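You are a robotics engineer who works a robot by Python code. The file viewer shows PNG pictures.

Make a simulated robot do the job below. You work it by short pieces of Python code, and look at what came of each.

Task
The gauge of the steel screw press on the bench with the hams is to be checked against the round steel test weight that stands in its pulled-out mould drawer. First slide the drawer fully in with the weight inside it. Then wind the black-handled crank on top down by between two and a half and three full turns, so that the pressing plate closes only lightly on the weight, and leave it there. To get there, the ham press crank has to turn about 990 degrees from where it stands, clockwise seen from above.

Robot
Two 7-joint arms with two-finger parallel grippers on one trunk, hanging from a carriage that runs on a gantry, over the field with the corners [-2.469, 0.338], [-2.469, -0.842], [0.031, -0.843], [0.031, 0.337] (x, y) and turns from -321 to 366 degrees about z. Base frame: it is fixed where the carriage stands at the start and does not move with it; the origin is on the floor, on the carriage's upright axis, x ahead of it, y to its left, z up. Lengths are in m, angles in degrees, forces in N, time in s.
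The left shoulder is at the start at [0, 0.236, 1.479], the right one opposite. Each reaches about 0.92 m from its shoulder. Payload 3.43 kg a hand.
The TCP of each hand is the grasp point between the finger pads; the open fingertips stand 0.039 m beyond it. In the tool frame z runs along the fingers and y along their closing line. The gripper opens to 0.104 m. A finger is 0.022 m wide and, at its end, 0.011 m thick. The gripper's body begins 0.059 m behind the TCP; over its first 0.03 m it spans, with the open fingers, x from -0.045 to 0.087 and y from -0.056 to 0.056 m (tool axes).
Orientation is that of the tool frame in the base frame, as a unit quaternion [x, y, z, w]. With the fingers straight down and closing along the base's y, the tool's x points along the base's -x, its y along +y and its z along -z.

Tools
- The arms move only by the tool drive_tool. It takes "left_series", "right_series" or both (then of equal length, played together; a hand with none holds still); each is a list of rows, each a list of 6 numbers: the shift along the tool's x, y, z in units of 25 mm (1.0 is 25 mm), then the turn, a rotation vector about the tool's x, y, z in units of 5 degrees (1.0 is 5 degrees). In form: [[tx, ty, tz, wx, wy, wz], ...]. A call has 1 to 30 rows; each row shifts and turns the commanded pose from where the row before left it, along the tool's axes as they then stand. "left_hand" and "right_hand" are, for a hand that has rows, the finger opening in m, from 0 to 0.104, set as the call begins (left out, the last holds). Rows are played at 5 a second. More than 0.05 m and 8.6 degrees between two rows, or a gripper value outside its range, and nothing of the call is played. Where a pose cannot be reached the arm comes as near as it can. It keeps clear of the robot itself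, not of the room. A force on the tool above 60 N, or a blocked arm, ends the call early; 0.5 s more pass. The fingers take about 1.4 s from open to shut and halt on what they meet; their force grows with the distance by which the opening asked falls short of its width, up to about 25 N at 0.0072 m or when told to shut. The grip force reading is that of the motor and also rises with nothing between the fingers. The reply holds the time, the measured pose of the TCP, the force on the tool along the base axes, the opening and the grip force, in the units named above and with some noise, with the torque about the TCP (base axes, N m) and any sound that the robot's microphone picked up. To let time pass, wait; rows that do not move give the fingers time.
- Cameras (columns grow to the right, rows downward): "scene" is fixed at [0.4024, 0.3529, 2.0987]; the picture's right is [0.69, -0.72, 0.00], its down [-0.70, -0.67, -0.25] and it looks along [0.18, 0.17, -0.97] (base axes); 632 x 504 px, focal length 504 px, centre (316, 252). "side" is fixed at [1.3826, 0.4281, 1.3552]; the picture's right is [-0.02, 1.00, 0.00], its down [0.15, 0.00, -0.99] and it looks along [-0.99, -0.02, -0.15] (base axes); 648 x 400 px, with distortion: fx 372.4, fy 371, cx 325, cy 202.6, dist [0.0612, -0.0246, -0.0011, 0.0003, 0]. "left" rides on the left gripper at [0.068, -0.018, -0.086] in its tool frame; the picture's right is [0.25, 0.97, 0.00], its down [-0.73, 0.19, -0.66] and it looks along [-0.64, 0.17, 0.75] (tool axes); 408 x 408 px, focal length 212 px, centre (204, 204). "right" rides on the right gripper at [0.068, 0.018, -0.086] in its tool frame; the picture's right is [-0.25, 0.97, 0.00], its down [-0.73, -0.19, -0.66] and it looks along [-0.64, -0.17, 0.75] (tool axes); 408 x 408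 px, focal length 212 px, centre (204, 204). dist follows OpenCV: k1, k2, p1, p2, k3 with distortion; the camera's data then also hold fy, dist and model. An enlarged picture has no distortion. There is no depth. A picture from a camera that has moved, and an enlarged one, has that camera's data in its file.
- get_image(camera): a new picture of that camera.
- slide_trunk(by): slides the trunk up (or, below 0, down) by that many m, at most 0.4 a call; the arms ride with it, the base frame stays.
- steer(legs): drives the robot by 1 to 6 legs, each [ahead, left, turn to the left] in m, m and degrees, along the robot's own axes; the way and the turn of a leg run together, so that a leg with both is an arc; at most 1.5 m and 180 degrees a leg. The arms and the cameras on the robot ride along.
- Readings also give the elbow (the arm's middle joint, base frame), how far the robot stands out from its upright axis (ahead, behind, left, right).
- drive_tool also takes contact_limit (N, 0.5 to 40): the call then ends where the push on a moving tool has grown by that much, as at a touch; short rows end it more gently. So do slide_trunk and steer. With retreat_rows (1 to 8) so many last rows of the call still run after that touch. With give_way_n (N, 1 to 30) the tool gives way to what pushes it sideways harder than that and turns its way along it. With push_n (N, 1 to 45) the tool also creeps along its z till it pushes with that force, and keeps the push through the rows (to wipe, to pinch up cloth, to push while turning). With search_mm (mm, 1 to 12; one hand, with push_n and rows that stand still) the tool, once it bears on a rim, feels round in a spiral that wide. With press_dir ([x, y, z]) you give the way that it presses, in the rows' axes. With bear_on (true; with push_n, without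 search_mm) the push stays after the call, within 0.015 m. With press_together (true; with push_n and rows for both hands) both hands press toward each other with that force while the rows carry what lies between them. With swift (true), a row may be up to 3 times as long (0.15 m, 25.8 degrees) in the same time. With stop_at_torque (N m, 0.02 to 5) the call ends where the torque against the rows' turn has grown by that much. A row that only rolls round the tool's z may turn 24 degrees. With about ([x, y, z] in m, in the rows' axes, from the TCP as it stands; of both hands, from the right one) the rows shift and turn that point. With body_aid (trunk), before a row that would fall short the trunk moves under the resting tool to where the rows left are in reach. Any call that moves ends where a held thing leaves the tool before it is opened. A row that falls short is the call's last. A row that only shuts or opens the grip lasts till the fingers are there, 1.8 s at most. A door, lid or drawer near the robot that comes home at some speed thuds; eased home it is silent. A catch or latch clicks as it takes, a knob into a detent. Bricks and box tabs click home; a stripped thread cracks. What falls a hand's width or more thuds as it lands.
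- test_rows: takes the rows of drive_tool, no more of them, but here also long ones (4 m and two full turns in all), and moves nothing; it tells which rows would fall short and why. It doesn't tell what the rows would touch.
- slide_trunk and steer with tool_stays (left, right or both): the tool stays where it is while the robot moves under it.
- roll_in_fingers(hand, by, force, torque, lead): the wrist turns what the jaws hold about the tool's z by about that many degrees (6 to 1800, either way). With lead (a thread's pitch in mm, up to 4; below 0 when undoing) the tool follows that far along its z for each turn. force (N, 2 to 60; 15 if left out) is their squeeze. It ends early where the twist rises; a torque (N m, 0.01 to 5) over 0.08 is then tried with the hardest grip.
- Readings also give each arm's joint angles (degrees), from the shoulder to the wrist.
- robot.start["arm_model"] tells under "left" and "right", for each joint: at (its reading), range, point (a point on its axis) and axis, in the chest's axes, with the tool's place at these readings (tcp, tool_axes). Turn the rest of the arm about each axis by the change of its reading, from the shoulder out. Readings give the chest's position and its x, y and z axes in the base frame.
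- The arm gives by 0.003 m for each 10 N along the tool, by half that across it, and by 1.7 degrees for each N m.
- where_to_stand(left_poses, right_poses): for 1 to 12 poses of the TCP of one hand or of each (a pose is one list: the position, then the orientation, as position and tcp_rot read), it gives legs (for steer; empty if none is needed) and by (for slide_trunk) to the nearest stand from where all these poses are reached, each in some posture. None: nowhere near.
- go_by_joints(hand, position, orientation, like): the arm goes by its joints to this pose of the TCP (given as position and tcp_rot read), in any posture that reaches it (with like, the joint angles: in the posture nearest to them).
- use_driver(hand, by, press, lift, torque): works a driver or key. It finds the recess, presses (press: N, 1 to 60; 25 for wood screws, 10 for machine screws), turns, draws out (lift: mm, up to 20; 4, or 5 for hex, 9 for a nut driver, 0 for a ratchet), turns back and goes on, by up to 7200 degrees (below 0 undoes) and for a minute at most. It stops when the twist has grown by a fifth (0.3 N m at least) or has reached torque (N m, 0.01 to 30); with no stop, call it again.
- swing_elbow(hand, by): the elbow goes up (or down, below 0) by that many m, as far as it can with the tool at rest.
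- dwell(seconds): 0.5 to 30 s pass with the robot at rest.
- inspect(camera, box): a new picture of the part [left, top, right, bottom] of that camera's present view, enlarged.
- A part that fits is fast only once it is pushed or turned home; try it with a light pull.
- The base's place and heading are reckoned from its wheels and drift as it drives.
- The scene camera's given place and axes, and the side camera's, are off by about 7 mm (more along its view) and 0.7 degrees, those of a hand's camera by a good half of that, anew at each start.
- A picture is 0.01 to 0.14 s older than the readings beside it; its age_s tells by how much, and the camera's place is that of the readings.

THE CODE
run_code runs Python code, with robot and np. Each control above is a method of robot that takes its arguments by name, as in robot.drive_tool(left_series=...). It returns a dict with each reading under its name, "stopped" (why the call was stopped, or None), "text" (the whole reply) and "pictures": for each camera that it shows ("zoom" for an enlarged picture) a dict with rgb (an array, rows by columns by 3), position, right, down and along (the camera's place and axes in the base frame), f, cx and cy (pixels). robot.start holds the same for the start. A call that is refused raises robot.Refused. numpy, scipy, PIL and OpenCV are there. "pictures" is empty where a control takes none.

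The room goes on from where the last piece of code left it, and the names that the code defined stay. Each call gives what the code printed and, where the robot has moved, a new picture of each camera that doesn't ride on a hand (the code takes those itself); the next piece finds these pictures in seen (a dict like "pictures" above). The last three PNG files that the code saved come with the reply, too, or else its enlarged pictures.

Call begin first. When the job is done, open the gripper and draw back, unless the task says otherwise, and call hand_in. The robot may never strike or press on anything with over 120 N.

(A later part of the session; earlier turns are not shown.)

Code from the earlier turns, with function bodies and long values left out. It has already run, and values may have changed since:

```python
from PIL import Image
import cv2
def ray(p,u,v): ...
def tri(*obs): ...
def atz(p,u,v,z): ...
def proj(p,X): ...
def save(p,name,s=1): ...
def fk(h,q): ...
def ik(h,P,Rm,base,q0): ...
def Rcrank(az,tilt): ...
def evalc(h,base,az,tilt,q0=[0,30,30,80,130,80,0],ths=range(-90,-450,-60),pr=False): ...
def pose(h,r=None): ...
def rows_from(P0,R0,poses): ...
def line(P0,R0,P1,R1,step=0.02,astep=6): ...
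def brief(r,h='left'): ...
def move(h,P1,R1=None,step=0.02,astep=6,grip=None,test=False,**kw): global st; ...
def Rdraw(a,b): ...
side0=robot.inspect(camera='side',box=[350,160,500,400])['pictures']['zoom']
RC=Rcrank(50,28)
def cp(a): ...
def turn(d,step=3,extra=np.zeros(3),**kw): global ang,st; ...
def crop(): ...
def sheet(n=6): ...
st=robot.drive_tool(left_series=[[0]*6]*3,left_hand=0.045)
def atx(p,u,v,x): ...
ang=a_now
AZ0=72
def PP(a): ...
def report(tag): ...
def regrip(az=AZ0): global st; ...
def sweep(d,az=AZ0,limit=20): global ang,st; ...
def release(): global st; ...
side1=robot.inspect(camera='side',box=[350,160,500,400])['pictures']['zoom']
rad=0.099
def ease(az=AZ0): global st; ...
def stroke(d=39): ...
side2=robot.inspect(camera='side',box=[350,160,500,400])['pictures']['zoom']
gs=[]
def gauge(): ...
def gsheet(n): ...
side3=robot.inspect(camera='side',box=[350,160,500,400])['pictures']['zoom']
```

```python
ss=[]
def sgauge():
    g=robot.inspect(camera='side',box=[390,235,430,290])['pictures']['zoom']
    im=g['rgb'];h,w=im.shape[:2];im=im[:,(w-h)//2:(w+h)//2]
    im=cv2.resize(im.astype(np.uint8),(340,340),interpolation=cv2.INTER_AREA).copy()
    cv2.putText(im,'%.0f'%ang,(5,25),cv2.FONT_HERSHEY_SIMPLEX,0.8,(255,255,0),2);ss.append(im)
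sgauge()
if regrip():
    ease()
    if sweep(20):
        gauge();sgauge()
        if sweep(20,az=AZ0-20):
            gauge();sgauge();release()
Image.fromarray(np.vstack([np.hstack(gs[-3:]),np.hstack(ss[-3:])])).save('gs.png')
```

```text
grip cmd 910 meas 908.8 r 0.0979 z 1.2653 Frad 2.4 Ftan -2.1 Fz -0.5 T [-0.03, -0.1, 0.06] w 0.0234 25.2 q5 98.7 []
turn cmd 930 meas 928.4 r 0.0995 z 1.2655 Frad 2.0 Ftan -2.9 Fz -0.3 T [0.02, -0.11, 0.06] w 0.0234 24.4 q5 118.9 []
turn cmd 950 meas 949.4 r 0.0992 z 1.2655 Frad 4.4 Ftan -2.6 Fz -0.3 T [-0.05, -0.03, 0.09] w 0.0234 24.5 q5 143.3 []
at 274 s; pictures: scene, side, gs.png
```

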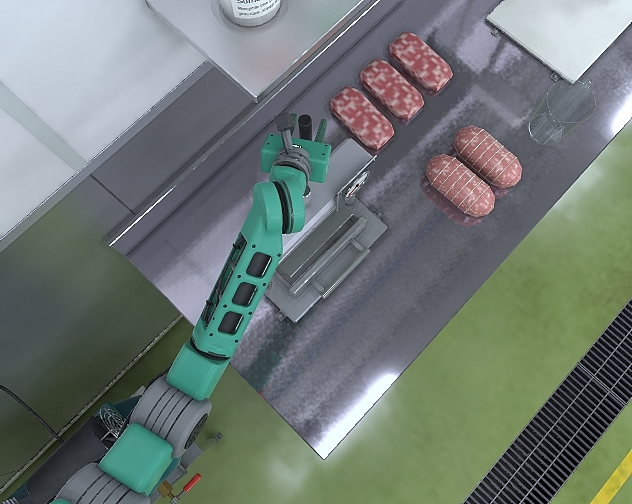

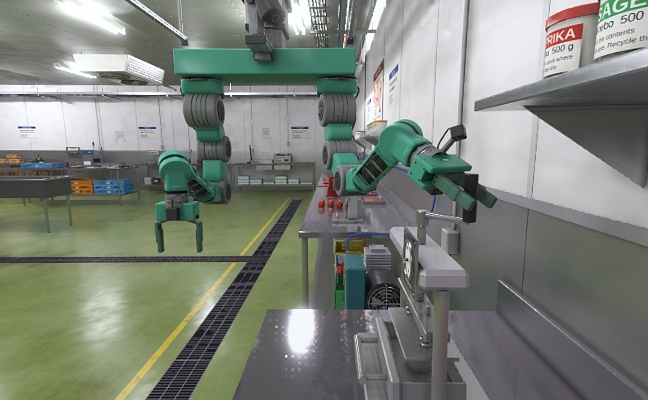

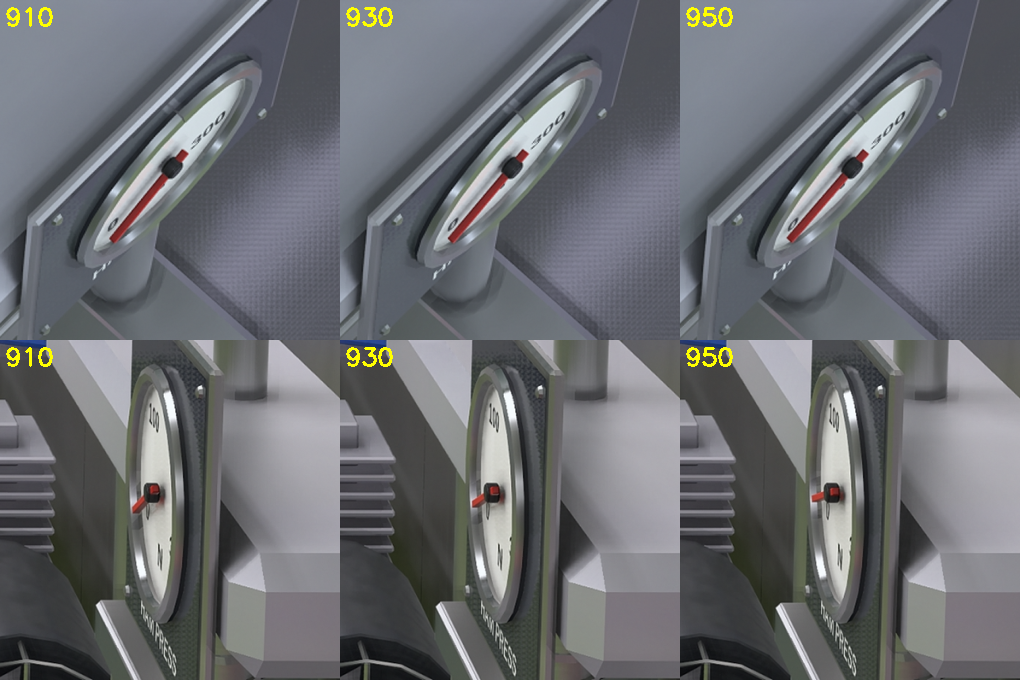

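```python
if regrip():
    ease()
    if sweep(20):
        gauge();sgauge()
        if sweep(21,az=AZ0-20):
            gauge();sgauge();release()
Image.fromarray(np.vstack([np.hstack(gs[-3:]),np.hstack(ss[-3:])])).save('gs.png')
p=crop();save(p,'l1.png',2)
```

```text
grip cmd 950 meas 948.7 r 0.0970 z 1.2694 Frad -3.6 Ftan -3.6 Fz 1.1 T [-0.04, 0.04, -0.02] w 0.0231 24.6 q5 96.2 []
turn cmd 970 meas 967.9 r 0.0980 z 1.2689 Frad -2.4 Ftan -5.6 Fz 0.6 T [0.01, -0.07, -0.16] w 0.0231 24.4 q5 113.8 []
turn cmd 991 meas 988.9 r 0.0990 z 1.2681 Frad 3.1 Ftan -5.3 Fz 0.3 T [-0.01, -0.01, -0.06] w 0.0228 23.8 q5 137.7 []
at 284 s; pictures: scene, side, gs.png, l1.png
```

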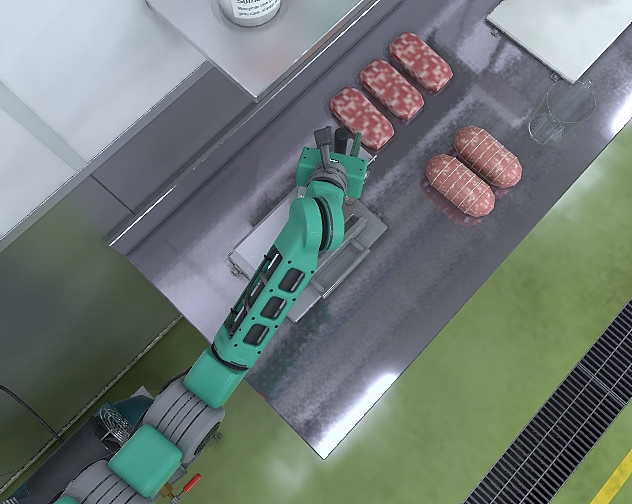

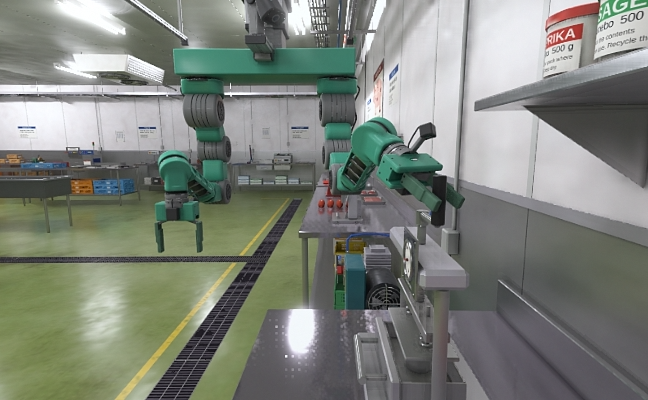

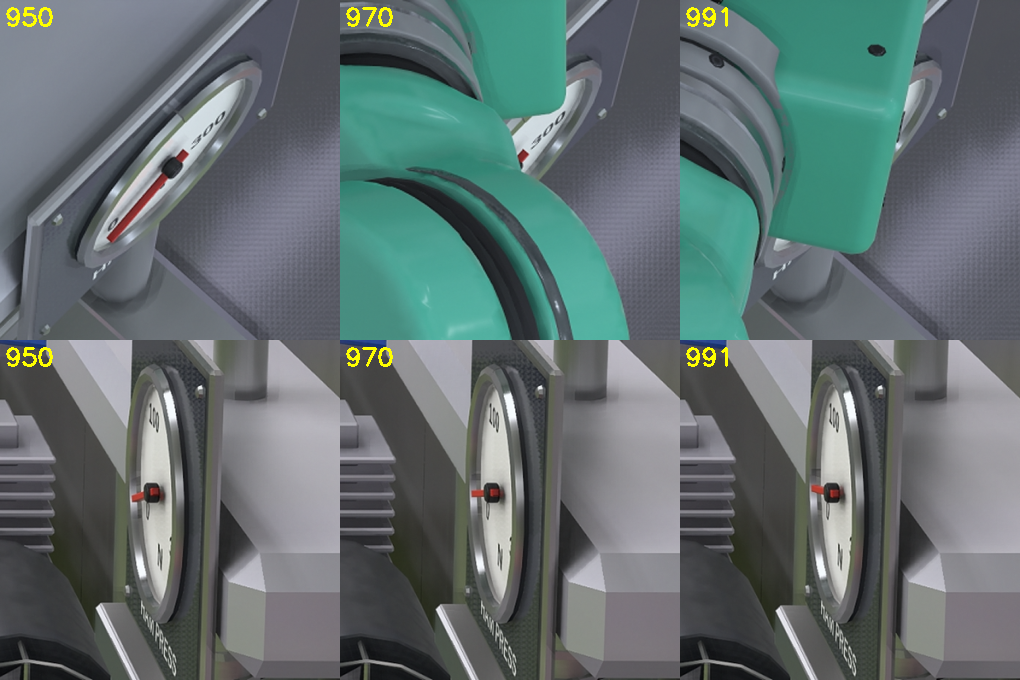

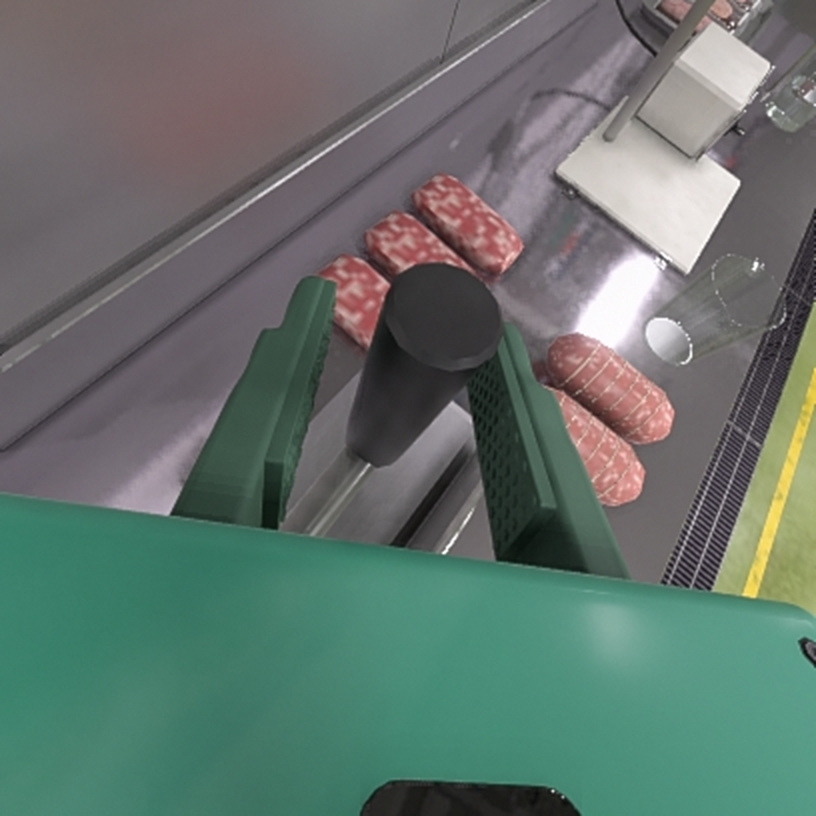

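```python
P0,R0=pose('left')
move('left',P0-0.09*R0[:,2],R0,step=0.006,grip=0.075,contact_limit=6)
if not st['stopped']:
    move('left',[0.62,0.42,1.33],RC,step=0.015)
    st=robot.dwell(seconds=3)
    K4=robot.get_image(camera='left')['pictures']['left'];save(K4,'l1.png',2)
    g=robot.inspect(camera='left',box=[150,90,235,175])['pictures']['zoom'];save(g,'g.png',1.5)
    side4=robot.inspect(camera='side',box=[350,160,500,400])['pictures']['zoom'];save(side4,'z.png')
    print((2*proj(K4,[0.732,0.609,1.3035])).round(0))
```

```text
t 287.9 stop None P [0.6612, 0.5669, 1.3116] F [-0.8, 0.2, -0.1] T [0.0, -0.03, 0.02] w 0.0746 0.1 q [3.9, 1.6, 43.8, 78.6, 132.0, 79.2, 1.4]
t 290.6 stop None P [0.6204, 0.4203, 1.3302] F [-0.3, 0.8, 0.2] T [0.01, -0.03, 0.04] w 0.0746 0.0 q [-18.9, 7.3, 45.7, 70.6, 89.2, 109.4, 16.0]
[377.  -2.]
at 294 s; pictures: scene, side, l1.png, g.png, z.png
```

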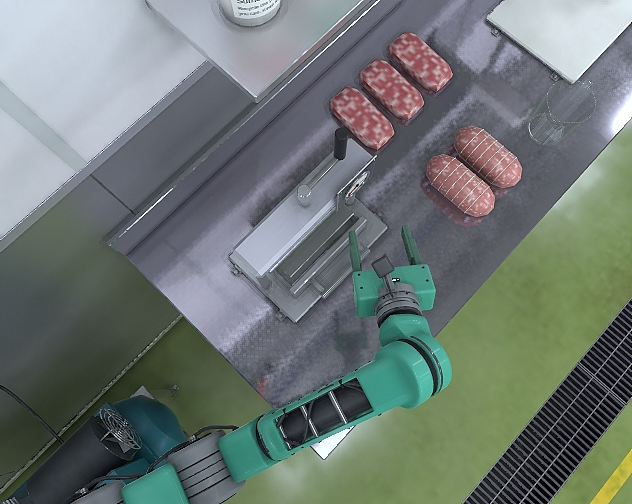

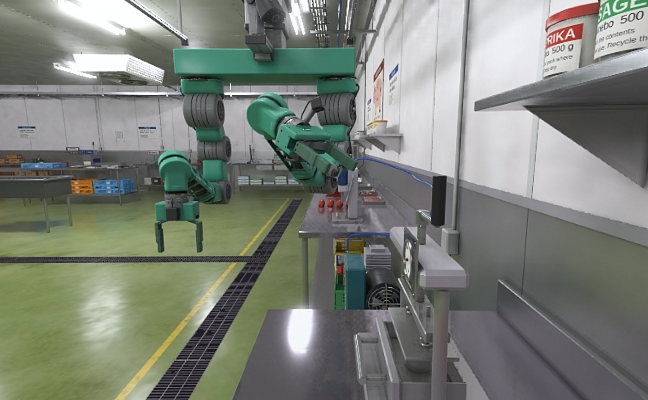

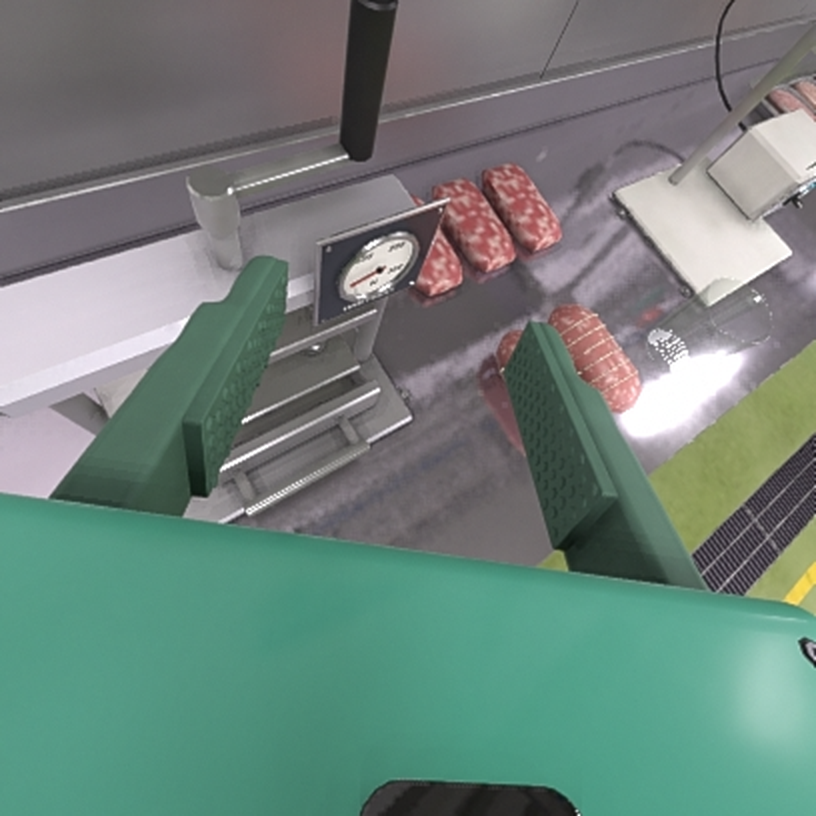

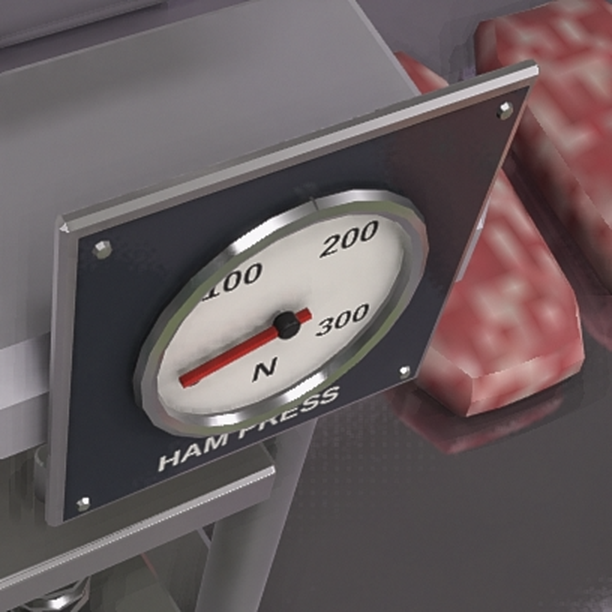

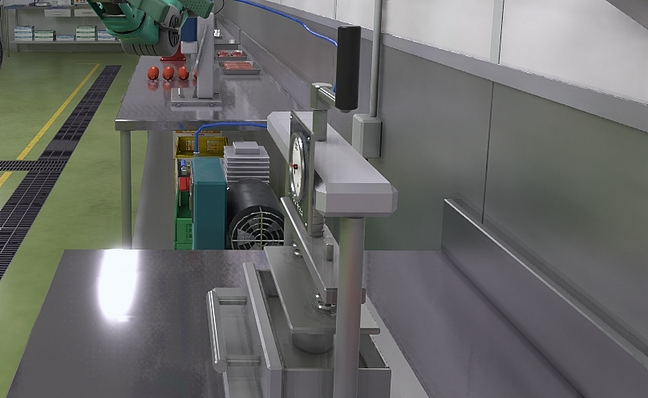

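```python
move('left',[0.50,0.34,1.33],RC,step=0.02,grip=0.104)
st=robot.dwell(seconds=3)
a2=robot.inspect(camera='scene',box=[280,115,380,215])['pictures']['zoom'];save(a2,'z0.png')
side5=robot.inspect(camera='side',box=[350,160,500,400])['pictures']['zoom'];save(side5,'z.png')
Hh=tri((seen['scene'],341.5,134),(side5,349,27))[0];print(Hh,(-90-np.degrees(np.arctan2(Hh[1]-0.6088,Hh[0]-0.632)))%360+720)
print('drawer change',np.abs(side5['rgb'][285:398,200:270].astype(float)-side0['rgb'][285:398,200:270]).mean(),'since last',np.abs(side5['rgb'][60:398,200:400].astype(float)-side4['rgb'][60:398,200:400]).mean())
```

```text
t 295.6 stop None P [0.5013, 0.3395, 1.3293] F [-1.5, -0.9, -0.8] T [-0.01, 0.0, -0.01] w 0.1034 0.0 q [-34.2, -9.6, 53.8, 83.3, 69.8, 128.8, 7.6]
[0.7317 0.6113 1.3035] 988.5502241163551
drawer change 3.218289085545723 since last 1.8988461538461539
at 299 s; pictures: scene, side, z0.png, z.png
```

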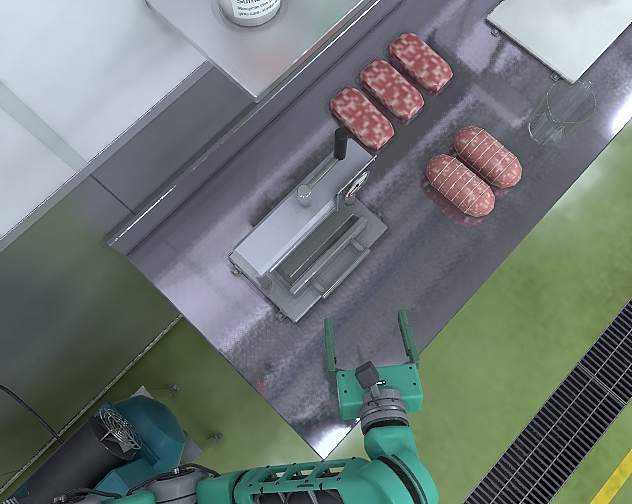

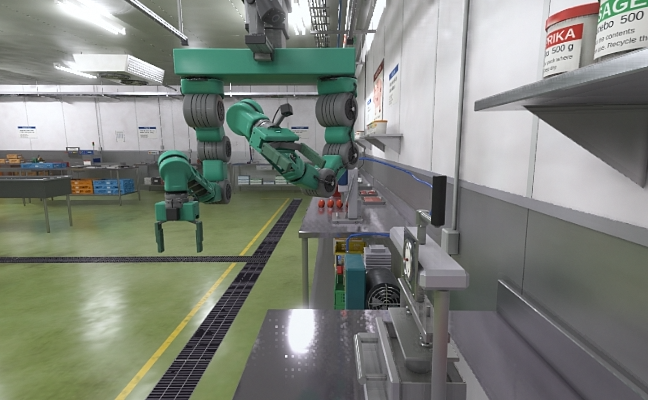

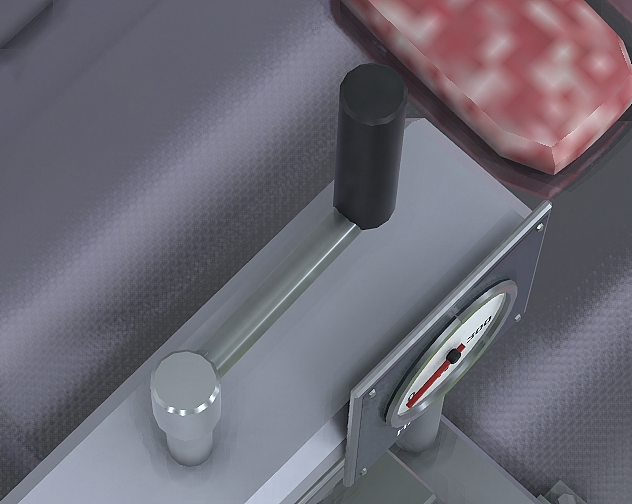

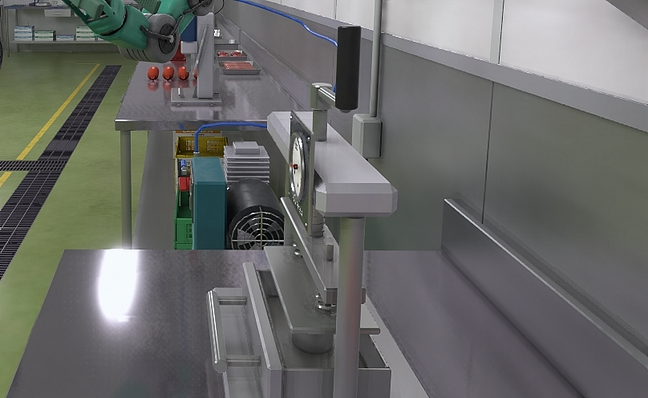

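Request:
hand_in()

```text
Handed in.
```

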